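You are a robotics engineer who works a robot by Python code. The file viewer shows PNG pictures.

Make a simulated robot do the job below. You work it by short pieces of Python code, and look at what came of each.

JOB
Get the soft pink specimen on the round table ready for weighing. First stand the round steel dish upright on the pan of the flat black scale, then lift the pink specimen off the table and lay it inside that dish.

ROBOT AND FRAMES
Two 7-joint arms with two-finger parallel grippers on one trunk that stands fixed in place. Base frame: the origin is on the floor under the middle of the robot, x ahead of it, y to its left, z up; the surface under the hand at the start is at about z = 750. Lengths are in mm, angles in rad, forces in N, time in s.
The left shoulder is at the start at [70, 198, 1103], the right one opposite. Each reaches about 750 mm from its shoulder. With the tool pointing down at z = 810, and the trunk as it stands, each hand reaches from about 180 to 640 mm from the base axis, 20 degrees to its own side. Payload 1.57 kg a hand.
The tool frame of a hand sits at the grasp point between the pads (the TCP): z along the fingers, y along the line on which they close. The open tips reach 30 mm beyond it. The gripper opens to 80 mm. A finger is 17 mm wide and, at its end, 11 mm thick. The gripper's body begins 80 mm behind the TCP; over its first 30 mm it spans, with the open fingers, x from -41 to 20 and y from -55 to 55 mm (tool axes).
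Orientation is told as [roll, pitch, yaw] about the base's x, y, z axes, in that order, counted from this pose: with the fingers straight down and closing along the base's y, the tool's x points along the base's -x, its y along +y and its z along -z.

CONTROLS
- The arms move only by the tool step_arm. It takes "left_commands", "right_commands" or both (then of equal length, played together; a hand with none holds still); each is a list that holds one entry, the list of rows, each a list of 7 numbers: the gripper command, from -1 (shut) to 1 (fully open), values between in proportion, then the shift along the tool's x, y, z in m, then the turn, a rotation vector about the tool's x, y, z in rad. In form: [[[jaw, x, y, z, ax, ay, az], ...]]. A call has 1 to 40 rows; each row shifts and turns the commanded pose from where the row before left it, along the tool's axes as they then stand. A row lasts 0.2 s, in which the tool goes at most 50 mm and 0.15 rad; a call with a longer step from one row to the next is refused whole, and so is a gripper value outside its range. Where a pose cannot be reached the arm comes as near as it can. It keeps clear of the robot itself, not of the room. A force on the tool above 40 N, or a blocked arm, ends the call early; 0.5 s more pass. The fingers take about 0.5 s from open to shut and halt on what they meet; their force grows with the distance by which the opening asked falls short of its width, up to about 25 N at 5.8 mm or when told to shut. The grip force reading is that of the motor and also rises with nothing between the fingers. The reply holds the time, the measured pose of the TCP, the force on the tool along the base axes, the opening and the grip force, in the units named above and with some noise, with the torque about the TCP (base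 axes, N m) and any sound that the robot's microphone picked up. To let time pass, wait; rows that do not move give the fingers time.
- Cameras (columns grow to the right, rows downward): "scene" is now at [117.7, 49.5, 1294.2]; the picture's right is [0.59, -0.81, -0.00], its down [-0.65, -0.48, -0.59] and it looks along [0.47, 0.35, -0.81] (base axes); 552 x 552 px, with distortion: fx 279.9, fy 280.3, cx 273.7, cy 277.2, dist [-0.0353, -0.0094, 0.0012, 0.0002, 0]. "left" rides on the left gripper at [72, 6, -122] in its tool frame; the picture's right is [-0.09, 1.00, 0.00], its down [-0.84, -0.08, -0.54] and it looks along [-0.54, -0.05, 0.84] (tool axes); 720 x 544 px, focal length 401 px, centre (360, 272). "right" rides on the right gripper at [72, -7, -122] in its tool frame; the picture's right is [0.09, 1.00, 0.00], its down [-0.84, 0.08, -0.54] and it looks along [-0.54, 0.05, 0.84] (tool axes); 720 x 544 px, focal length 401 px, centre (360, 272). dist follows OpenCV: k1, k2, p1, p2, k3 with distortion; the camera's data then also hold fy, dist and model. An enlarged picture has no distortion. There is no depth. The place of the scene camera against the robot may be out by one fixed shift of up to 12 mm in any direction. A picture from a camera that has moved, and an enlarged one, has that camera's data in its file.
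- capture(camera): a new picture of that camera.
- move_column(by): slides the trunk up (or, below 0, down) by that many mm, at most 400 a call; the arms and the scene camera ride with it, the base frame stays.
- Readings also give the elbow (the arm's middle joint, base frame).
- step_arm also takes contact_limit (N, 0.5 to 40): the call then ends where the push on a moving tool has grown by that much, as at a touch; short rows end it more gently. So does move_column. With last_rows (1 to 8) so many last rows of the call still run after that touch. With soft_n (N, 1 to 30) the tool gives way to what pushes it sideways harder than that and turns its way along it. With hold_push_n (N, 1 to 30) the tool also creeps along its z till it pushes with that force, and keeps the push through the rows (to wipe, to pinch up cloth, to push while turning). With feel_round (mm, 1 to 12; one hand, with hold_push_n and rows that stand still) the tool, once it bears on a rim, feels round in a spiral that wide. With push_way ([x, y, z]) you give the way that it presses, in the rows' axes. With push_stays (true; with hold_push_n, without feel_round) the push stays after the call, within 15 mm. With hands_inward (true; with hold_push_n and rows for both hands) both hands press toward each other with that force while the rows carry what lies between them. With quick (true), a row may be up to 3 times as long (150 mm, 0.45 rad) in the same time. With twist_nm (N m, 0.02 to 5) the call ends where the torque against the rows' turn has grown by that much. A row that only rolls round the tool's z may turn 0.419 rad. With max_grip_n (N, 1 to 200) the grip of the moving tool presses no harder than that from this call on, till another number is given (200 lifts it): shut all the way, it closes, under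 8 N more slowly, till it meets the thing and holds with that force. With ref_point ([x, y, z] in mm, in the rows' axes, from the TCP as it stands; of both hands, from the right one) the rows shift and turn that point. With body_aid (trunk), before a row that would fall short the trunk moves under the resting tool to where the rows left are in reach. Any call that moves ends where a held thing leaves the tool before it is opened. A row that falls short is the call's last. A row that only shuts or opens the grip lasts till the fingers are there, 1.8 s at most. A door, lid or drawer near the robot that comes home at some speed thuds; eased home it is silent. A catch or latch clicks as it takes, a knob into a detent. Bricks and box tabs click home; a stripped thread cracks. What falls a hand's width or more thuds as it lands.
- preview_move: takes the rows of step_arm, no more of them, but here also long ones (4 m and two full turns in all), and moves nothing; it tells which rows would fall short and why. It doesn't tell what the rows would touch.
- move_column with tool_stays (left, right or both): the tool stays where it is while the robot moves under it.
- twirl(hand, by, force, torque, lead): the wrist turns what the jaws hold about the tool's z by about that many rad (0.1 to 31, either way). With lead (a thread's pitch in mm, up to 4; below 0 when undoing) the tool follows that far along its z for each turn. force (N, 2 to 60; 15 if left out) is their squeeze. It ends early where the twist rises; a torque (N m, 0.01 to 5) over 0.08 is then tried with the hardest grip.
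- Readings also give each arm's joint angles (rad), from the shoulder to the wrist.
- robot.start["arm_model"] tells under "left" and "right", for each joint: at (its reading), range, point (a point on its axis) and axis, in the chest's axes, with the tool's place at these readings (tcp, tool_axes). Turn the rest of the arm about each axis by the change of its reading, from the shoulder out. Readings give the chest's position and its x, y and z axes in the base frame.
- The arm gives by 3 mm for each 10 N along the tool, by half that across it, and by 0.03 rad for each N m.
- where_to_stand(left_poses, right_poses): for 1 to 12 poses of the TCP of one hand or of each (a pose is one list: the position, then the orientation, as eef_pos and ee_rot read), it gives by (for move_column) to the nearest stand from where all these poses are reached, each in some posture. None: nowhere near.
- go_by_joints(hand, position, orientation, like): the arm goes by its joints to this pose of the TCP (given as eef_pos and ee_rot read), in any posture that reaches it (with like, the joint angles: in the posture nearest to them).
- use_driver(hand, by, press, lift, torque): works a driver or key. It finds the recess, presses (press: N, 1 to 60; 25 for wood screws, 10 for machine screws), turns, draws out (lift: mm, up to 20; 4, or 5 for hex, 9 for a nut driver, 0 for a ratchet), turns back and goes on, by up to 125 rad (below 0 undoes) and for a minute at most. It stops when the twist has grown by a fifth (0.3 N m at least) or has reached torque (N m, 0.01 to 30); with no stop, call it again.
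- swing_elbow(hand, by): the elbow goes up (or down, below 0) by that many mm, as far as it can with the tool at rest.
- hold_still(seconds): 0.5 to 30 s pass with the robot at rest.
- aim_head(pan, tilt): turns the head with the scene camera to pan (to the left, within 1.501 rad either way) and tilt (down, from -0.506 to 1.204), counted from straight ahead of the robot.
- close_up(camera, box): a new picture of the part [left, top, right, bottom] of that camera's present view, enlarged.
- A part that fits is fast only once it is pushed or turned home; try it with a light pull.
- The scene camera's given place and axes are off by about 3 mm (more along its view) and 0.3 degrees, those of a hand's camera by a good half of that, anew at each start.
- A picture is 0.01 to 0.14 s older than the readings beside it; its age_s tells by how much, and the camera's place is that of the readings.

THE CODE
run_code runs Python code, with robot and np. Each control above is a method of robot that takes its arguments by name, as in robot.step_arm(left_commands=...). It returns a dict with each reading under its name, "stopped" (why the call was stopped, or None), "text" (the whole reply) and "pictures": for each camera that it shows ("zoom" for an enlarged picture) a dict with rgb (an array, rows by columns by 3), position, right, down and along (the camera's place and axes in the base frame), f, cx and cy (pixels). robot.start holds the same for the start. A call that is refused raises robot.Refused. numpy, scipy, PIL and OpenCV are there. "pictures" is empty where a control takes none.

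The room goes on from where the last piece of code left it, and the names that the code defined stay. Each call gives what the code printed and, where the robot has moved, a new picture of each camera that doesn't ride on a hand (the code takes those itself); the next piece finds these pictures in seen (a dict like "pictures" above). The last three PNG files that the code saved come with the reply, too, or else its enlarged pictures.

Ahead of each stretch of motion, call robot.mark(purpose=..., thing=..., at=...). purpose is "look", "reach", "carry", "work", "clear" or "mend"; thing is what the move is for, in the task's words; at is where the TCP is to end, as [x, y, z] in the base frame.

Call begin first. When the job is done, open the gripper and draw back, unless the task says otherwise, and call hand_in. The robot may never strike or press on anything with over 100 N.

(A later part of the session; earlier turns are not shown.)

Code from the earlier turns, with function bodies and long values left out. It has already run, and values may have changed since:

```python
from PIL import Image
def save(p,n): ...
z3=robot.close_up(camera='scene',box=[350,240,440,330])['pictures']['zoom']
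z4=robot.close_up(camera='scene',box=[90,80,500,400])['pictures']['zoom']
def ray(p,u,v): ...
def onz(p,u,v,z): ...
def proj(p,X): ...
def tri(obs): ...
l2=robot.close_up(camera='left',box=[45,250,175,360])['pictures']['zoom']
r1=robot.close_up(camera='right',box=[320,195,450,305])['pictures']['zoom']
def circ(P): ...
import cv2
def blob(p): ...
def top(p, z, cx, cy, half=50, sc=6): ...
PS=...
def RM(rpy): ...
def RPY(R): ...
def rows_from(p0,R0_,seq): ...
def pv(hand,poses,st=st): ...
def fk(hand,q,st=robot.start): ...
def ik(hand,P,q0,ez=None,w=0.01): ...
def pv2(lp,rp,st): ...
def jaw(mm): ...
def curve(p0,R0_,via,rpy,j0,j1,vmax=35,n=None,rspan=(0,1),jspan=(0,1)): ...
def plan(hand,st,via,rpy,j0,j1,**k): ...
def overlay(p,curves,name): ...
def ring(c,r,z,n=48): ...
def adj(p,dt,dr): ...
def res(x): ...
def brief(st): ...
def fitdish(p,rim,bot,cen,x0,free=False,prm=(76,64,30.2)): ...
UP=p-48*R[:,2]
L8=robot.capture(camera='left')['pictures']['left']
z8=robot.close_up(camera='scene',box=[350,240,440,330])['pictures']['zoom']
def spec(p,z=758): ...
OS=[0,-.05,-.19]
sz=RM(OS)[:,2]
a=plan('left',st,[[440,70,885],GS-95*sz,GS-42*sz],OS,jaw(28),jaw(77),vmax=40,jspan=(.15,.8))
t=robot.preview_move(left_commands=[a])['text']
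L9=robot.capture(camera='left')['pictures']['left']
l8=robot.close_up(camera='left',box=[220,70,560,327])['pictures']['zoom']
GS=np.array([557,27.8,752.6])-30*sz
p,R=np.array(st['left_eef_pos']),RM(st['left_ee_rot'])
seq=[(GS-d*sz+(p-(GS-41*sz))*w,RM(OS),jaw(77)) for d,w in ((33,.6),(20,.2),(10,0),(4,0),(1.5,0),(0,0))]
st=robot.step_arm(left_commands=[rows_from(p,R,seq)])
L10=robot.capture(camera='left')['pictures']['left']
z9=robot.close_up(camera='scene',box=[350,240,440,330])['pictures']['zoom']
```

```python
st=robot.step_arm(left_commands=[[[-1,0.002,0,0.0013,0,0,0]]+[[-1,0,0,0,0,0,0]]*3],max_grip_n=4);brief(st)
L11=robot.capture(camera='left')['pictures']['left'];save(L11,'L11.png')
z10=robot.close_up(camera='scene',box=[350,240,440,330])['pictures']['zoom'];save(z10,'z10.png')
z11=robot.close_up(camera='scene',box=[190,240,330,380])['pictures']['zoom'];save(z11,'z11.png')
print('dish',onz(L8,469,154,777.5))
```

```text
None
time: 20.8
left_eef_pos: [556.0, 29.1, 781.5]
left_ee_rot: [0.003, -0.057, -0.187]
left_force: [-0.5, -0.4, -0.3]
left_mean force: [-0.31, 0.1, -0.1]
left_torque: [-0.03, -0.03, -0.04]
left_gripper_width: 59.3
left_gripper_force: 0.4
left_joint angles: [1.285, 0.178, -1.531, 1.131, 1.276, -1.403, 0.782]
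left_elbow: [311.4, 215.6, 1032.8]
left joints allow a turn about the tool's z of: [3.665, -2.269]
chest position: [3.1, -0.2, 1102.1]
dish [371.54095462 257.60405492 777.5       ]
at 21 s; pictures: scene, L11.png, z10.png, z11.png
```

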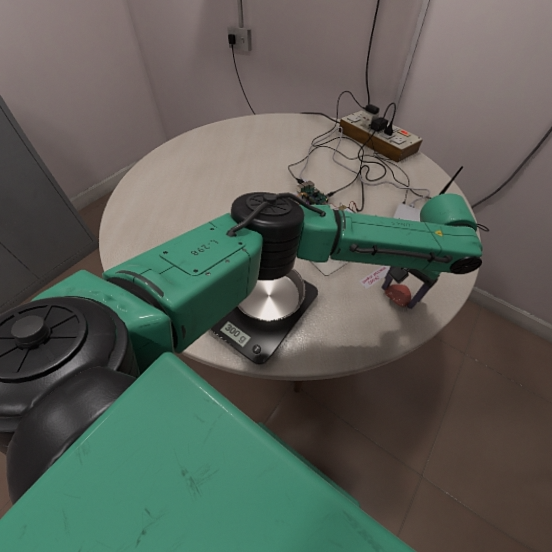

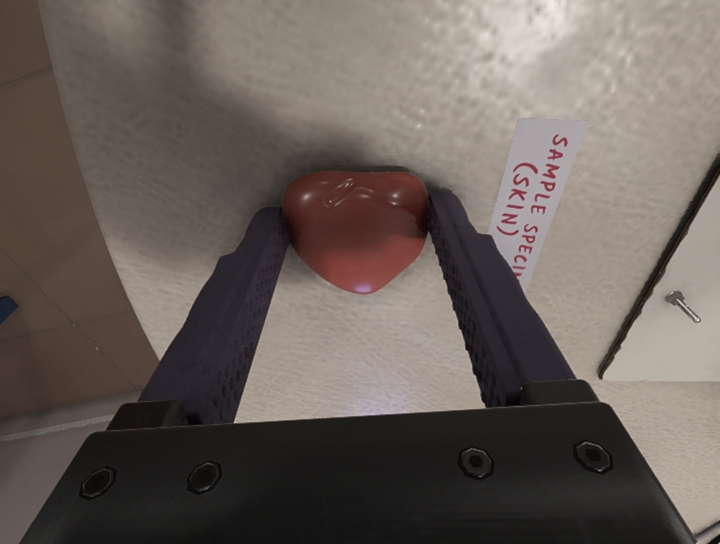

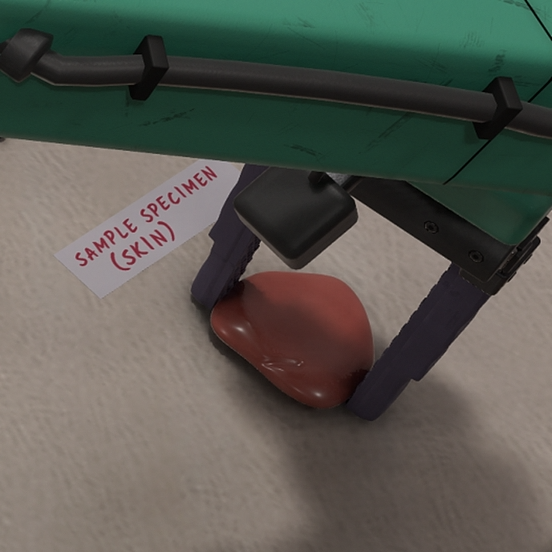

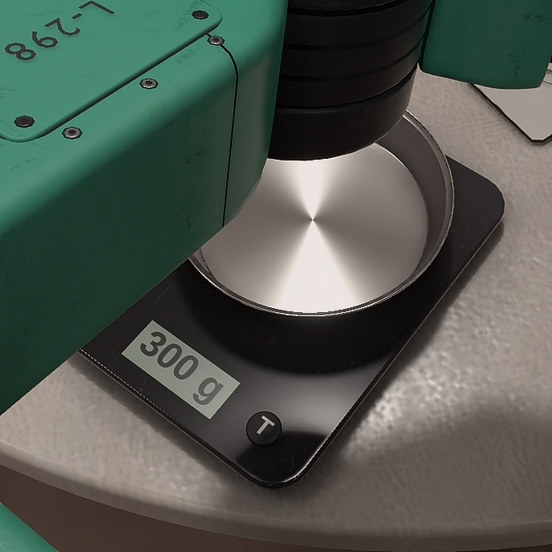

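```python
st=robot.step_arm(left_commands=[[[-1,0,0,0,0,0,0]]*2],max_grip_n=4);brief(st)
L12=robot.capture(camera='left')['pictures']['left'];save(L12,'L12.png')
```

```text
None
time: 21.4
left_eef_pos: [556.4, 29.4, 781.9]
left_ee_rot: [0.006, -0.051, -0.188]
left_force: [-0.6, -0.1, 1.1]
left_mean force: [-0.21, 0.2, 0.6]
left_torque: [-0.01, 0.01, 0.0]
left_gripper_width: 52.6
left_gripper_force: 3.3
left_joint angles: [1.286, 0.171, -1.529, 1.119, 1.278, -1.407, 0.777]
left_elbow: [308.4, 211.6, 1036.5]
left joints allow a turn about the tool's z of: [3.665, -2.269]
chest position: [2.9, -0.0, 1102.1]
at 21 s; pictures: scene, L12.png
```

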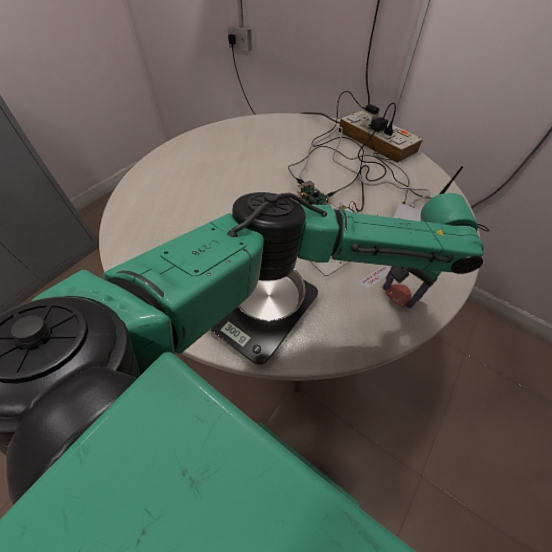

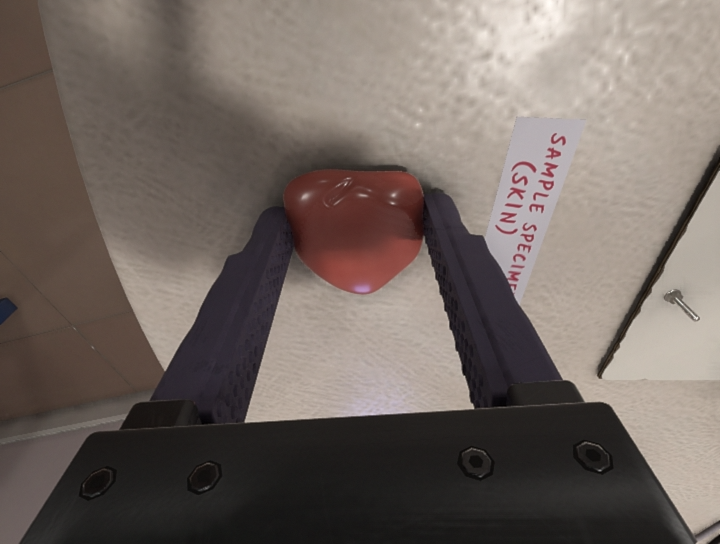

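```python
p,R=np.array(st['left_eef_pos']),RM(st['left_ee_rot'])
robot.mark(purpose='carry',thing='pink specimen',at=[369,258,808])
st=robot.step_arm(left_commands=[rows_from(p,R,[(p+[0,0,d],R,-1) for d in (4,14,25)])]);brief(st)
L13=robot.capture(camera='left')['pictures']['left'];save(L13,'L13.png')
z12=robot.close_up(camera='scene',box=[350,240,440,330])['pictures']['zoom'];save(z12,'z12.png')
a=plan('left',st,[[545,35,865],[400,200,885],[369,258,865],[369,258,832]],OS,-1,-1,vmax=35)
print(len(a),robot.preview_move(left_commands=[a+[[-1,0,0,.03,0,0,0]]])['text'])
for q,_,_ in curve(st['left_eef_pos'],R,[[545,35,865],[400,200,885],[369,258,865],[369,258,832]],OS,-1,-1,vmax=35): print(q.round(),np.linalg.norm(q[:2]-[370,258]).round())
```

```text
None
time: 22.6
left_eef_pos: [555.5, 29.7, 806.5]
left_ee_rot: [0.009, -0.054, -0.186]
left_force: [0.1, 0.2, -1.5]
left_torque: [-0.01, -0.03, -0.01]
left_gripper_width: 49.5
left_gripper_force: 2.4
left_joint angles: [1.321, 0.199, -1.499, 1.18, 1.29, -1.463, 0.799]
left_elbow: [314.1, 221.5, 1043.6]
left joints allow a turn about the tool's z of: [3.665, -2.269]
chest position: [3.1, -0.0, 1102.1]
14 every row is in reach
[555.  30. 811.] 293.0
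[550.  34. 825.] 288.0
[539.  44. 843.] 273.0
[520.  64. 859.] 245.0
[499.  88. 869.] 214.0
[477. 112. 874.] 181.0
[455. 137. 877.] 148.0
[434. 163. 879.] 115.0
[413. 189. 880.] 81.0
[393. 216. 878.] 48.0
[378. 242. 868.] 18.0
[371. 255. 851.] 3.0
[369. 258. 837.] 1.0
[369. 258. 832.] 1.0
at 23 s; pictures: scene, L13.png, z12.png
```

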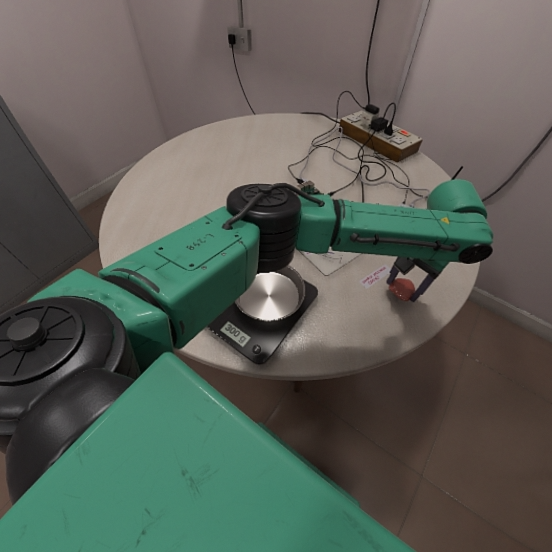

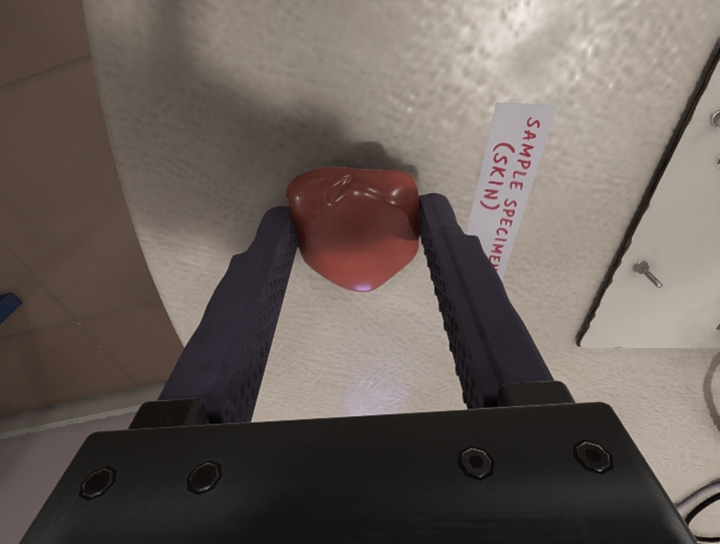

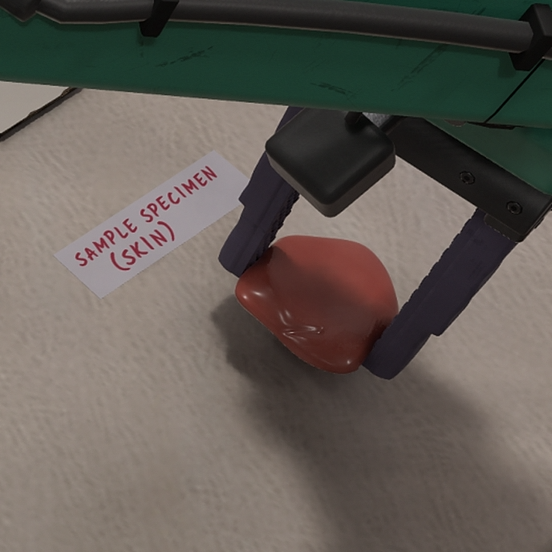

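```python
a=plan('left',st,[[540,38,855],[400,195,872],[369,258,860],[369,258,826]],OS,-1,-1,vmax=35)
t=robot.preview_move(left_commands=[a])['text'];assert 'every row' in t
st=robot.step_arm(left_commands=[a]);brief(st)
L14=robot.capture(camera='left')['pictures']['left']
overlay(L14,[ring((370.5,258),76,807),ring((370.5,258),64.5,777)],'L14.png')
z13=robot.close_up(camera='scene',box=[190,240,330,380])['pictures']['zoom'];save(z13,'z13.png')
```

```text
None
time: 25.9
left_eef_pos: [369.8, 259.5, 823.9]
left_ee_rot: [-0.002, -0.053, -0.196]
left_force: [0.6, 0.1, -0.7]
left_torque: [-0.01, 0.0, -0.01]
left_gripper_width: 45.2
left_gripper_force: 2.3
left_joint angles: [1.187, 1.445, -1.463, 2.386, 1.3, -1.381, 0.768]
left_elbow: [126.9, 441.6, 1084.0]
left joints allow a turn about the tool's z of: [3.665, -2.094]
chest position: [2.1, -0.1, 1102.2]
at 26 s; pictures: scene, L14.png, z13.png
```

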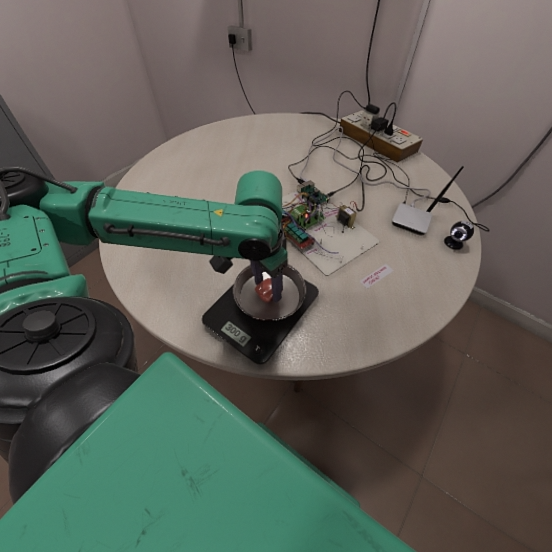

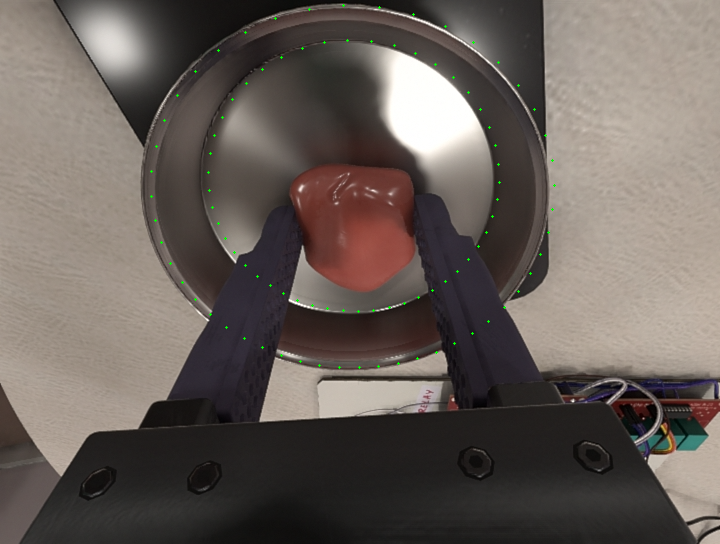

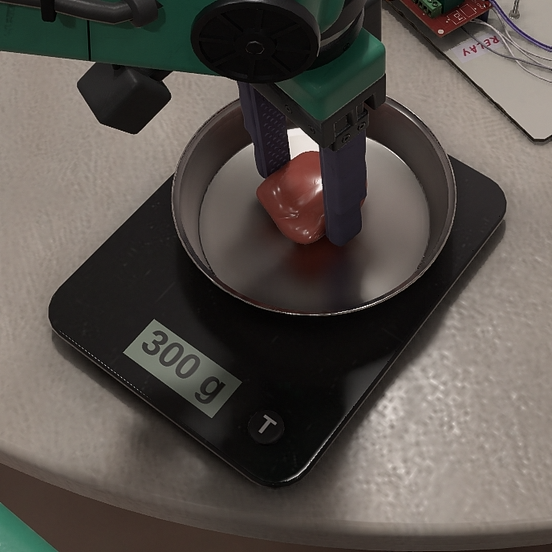

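```python
p,R=np.array(st['left_eef_pos']),RM(st['left_ee_rot'])
seq=[(p+[0,-1.5*min(1,d/9),-d],R,-1) for d in (5,9.5,12.5,14.5)]
st=robot.step_arm(left_commands=[rows_from(p,R,seq)],contact_limit=2.0);brief(st)
assert st['left_eef_pos'][2]<814
robot.mark(purpose='clear',thing='pink specimen',at=[360,340,960])
st=robot.step_arm(left_commands=[[[jaw(72),0,0,0,0,0,0]]]);brief(st)
L15=robot.capture(camera='left')['pictures']['left'];save(L15,'L15.png')
z14=robot.close_up(camera='scene',box=[190,240,330,380])['pictures']['zoom'];save(z14,'z14.png')
```

```text
stopped in row 4 (left hand): the force on the tool changed by as much as was asked; the commanded pose now lies on the row's line, as far along as the tool got
time: 27.2
left_eef_pos: [368.9, 257.9, 816.5]
left_ee_rot: [-0.002, -0.053, -0.196]
left_force: [1.1, -0.5, 0.0]
left_torque: [0.0, -0.01, -0.02]
left_gripper_width: 43.1
left_gripper_force: 4.4
left_joint angles: [1.164, 1.435, -1.475, 2.379, 1.271, -1.36, 0.773]
left_elbow: [126.7, 443.7, 1079.9]
left joints allow a turn about the tool's z of: [3.665, -2.094]
chest position: [2.2, -0.2, 1102.2]
stopped in row 4 (left hand): the force on the tool changed by as much as was asked; the commanded pose now lies on the row's line, as far along as the tool got
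Traceback (most recent call last):
  File "code29", line 5, in <module>
    assert st['left_eef_pos'][2]<814
           ^^^^^^^^^^^^^^^^^^^^^^^^^
AssertionError
at 27 s; pictures: scene
```

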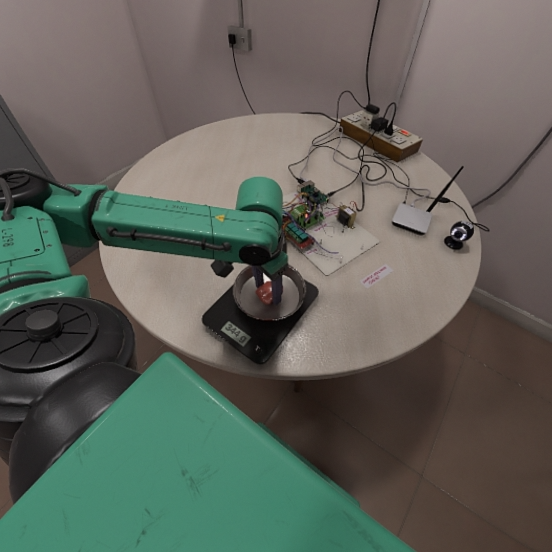

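```python
robot.mark(purpose='clear',thing='pink specimen',at=[360,340,960])
st=robot.step_arm(left_commands=[[[jaw(w),0,0,0,0,0,0] for w in (56,74)]]);brief(st)
L15=robot.capture(camera='left')['pictures']['left'];save(L15,'L15.png')
z14=robot.close_up(camera='scene',box=[190,240,330,380])['pictures']['zoom'];save(z14,'z14.png')
```

```text
None
time: 28.2
left_eef_pos: [369.3, 258.1, 816.1]
left_ee_rot: [-0.004, -0.046, -0.196]
left_force: [-0.1, -0.6, -0.1]
left_mean force: [0.21, -0.11, 0.18]
left_torque: [-0.03, -0.02, -0.01]
left_gripper_width: 73.6
left_gripper_force: 0.1
left_joint angles: [1.164, 1.431, -1.475, 2.374, 1.276, -1.361, 0.771]
left_elbow: [128.8, 444.8, 1079.1]
left joints allow a turn about the tool's z of: [3.665, -2.094]
chest position: [2.2, -0.1, 1102.2]
at 28 s; pictures: scene, L15.png, z14.png
```

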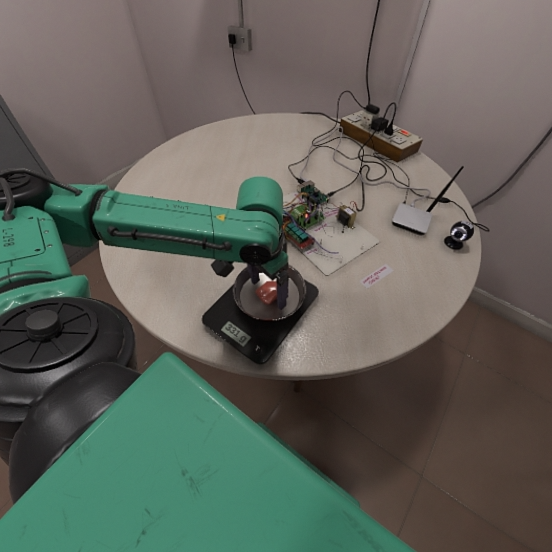

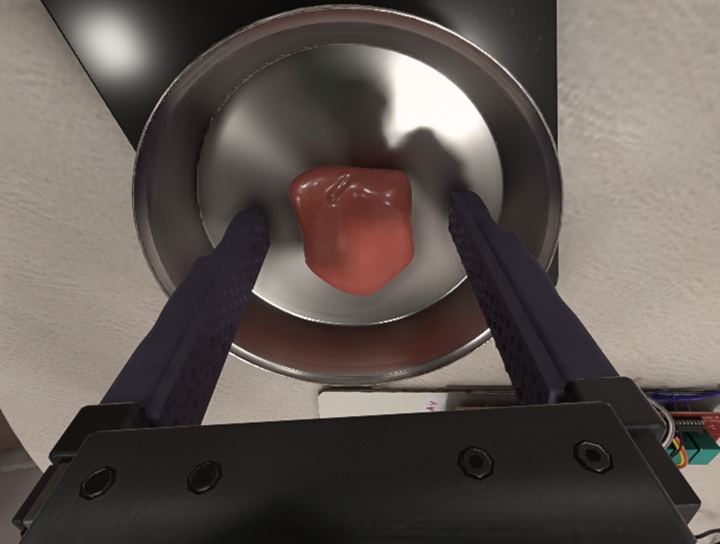

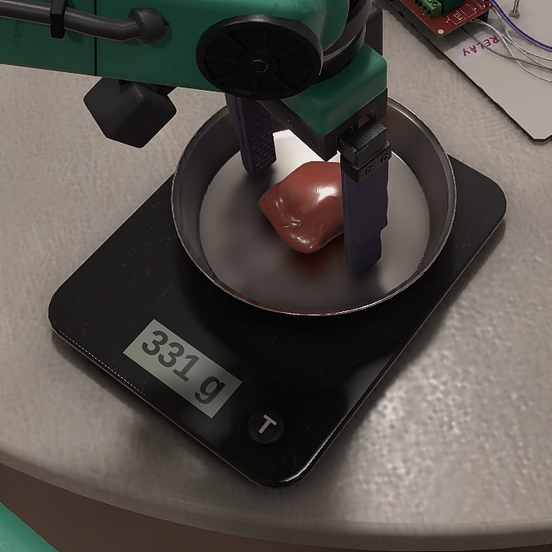

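```python
a=plan('left',st,[[367,258,925],[360,340,960]],OS,jaw(74),1,vmax=38,jspan=(.3,.4))
t=robot.preview_move(left_commands=[a])['text'];print(t);assert 'every row' in t
st=robot.step_arm(left_commands=[a]);brief(st)
L16=robot.capture(camera='left')['pictures']['left'];save(L16,'L16.png')
z15=robot.close_up(camera='scene',box=[190,240,330,380])['pictures']['zoom'];save(z15,'z15.png')
z16=robot.close_up(camera='scene',box=[90,80,500,400])['pictures']['zoom']
Image.fromarray(np.hstack([z4['rgb'],z16['rgb']])).save('cmp.png')
```

```text
every row is in reach
None
time: 30.3
left_eef_pos: [358.8, 339.7, 960.8]
left_ee_rot: [-0.003, -0.051, -0.191]
left_force: [-0.2, 0.0, 0.3]
left_torque: [-0.02, 0.0, -0.01]
left_gripper_width: 79.8
left_gripper_force: 0.0
left_joint angles: [1.41, 1.658, -1.148, 2.313, 1.738, -1.705, 0.48]
left_elbow: [75.3, 449.4, 1112.4]
left joints allow a turn about the tool's z of: [3.491, -2.443]
chest position: [2.0, 0.2, 1102.2]
at 30 s; pictures: scene, L16.png, z15.png, cmp.png
```

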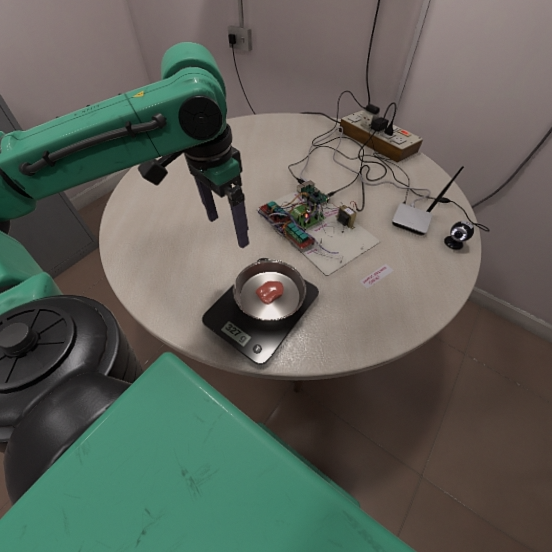

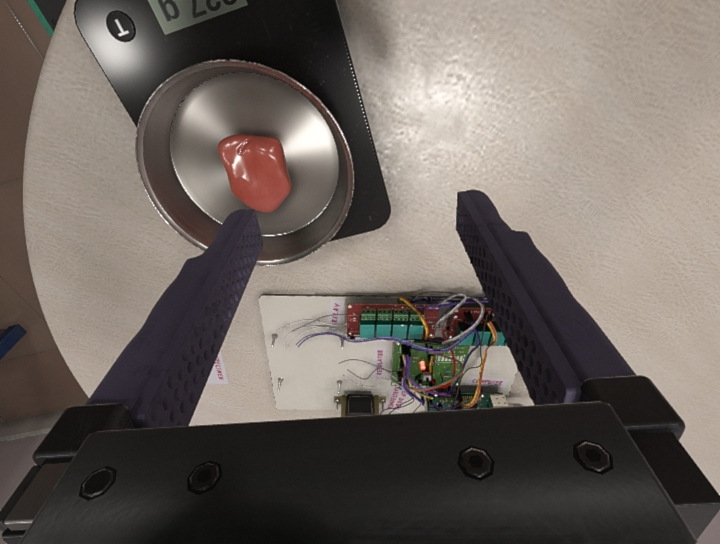

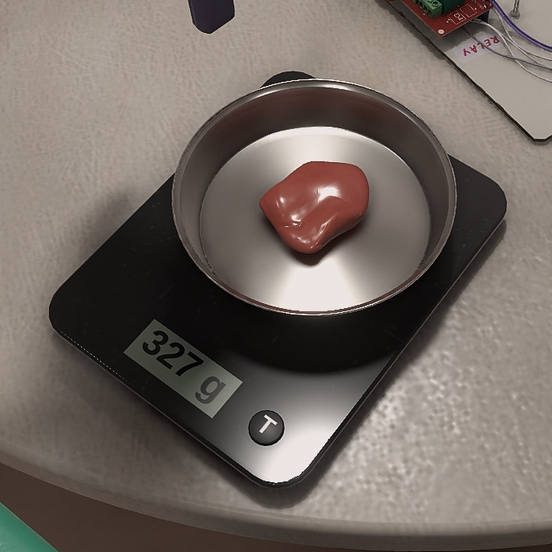

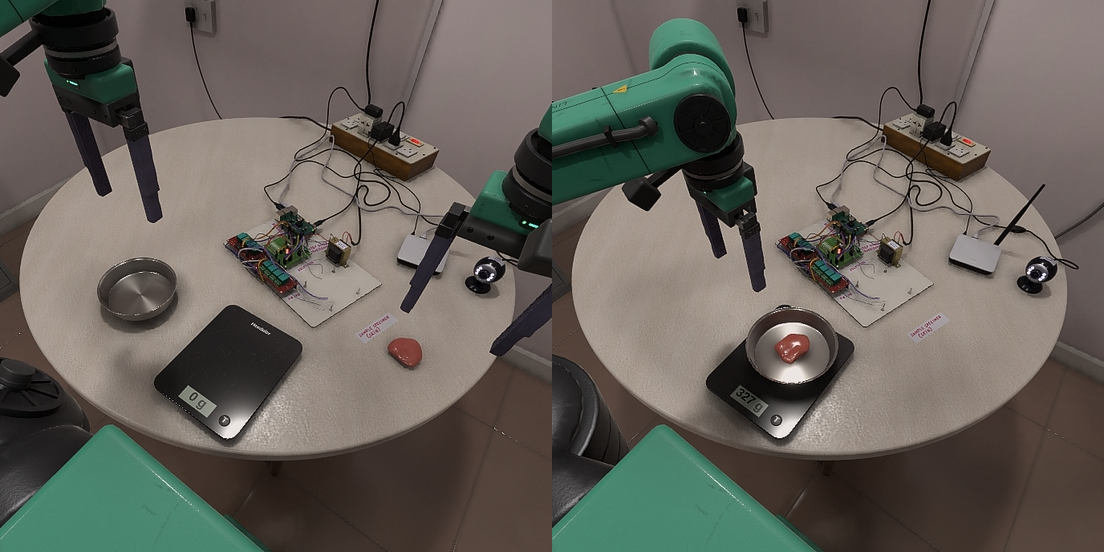

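Request:
hand_in()

```text
Handed in.
```

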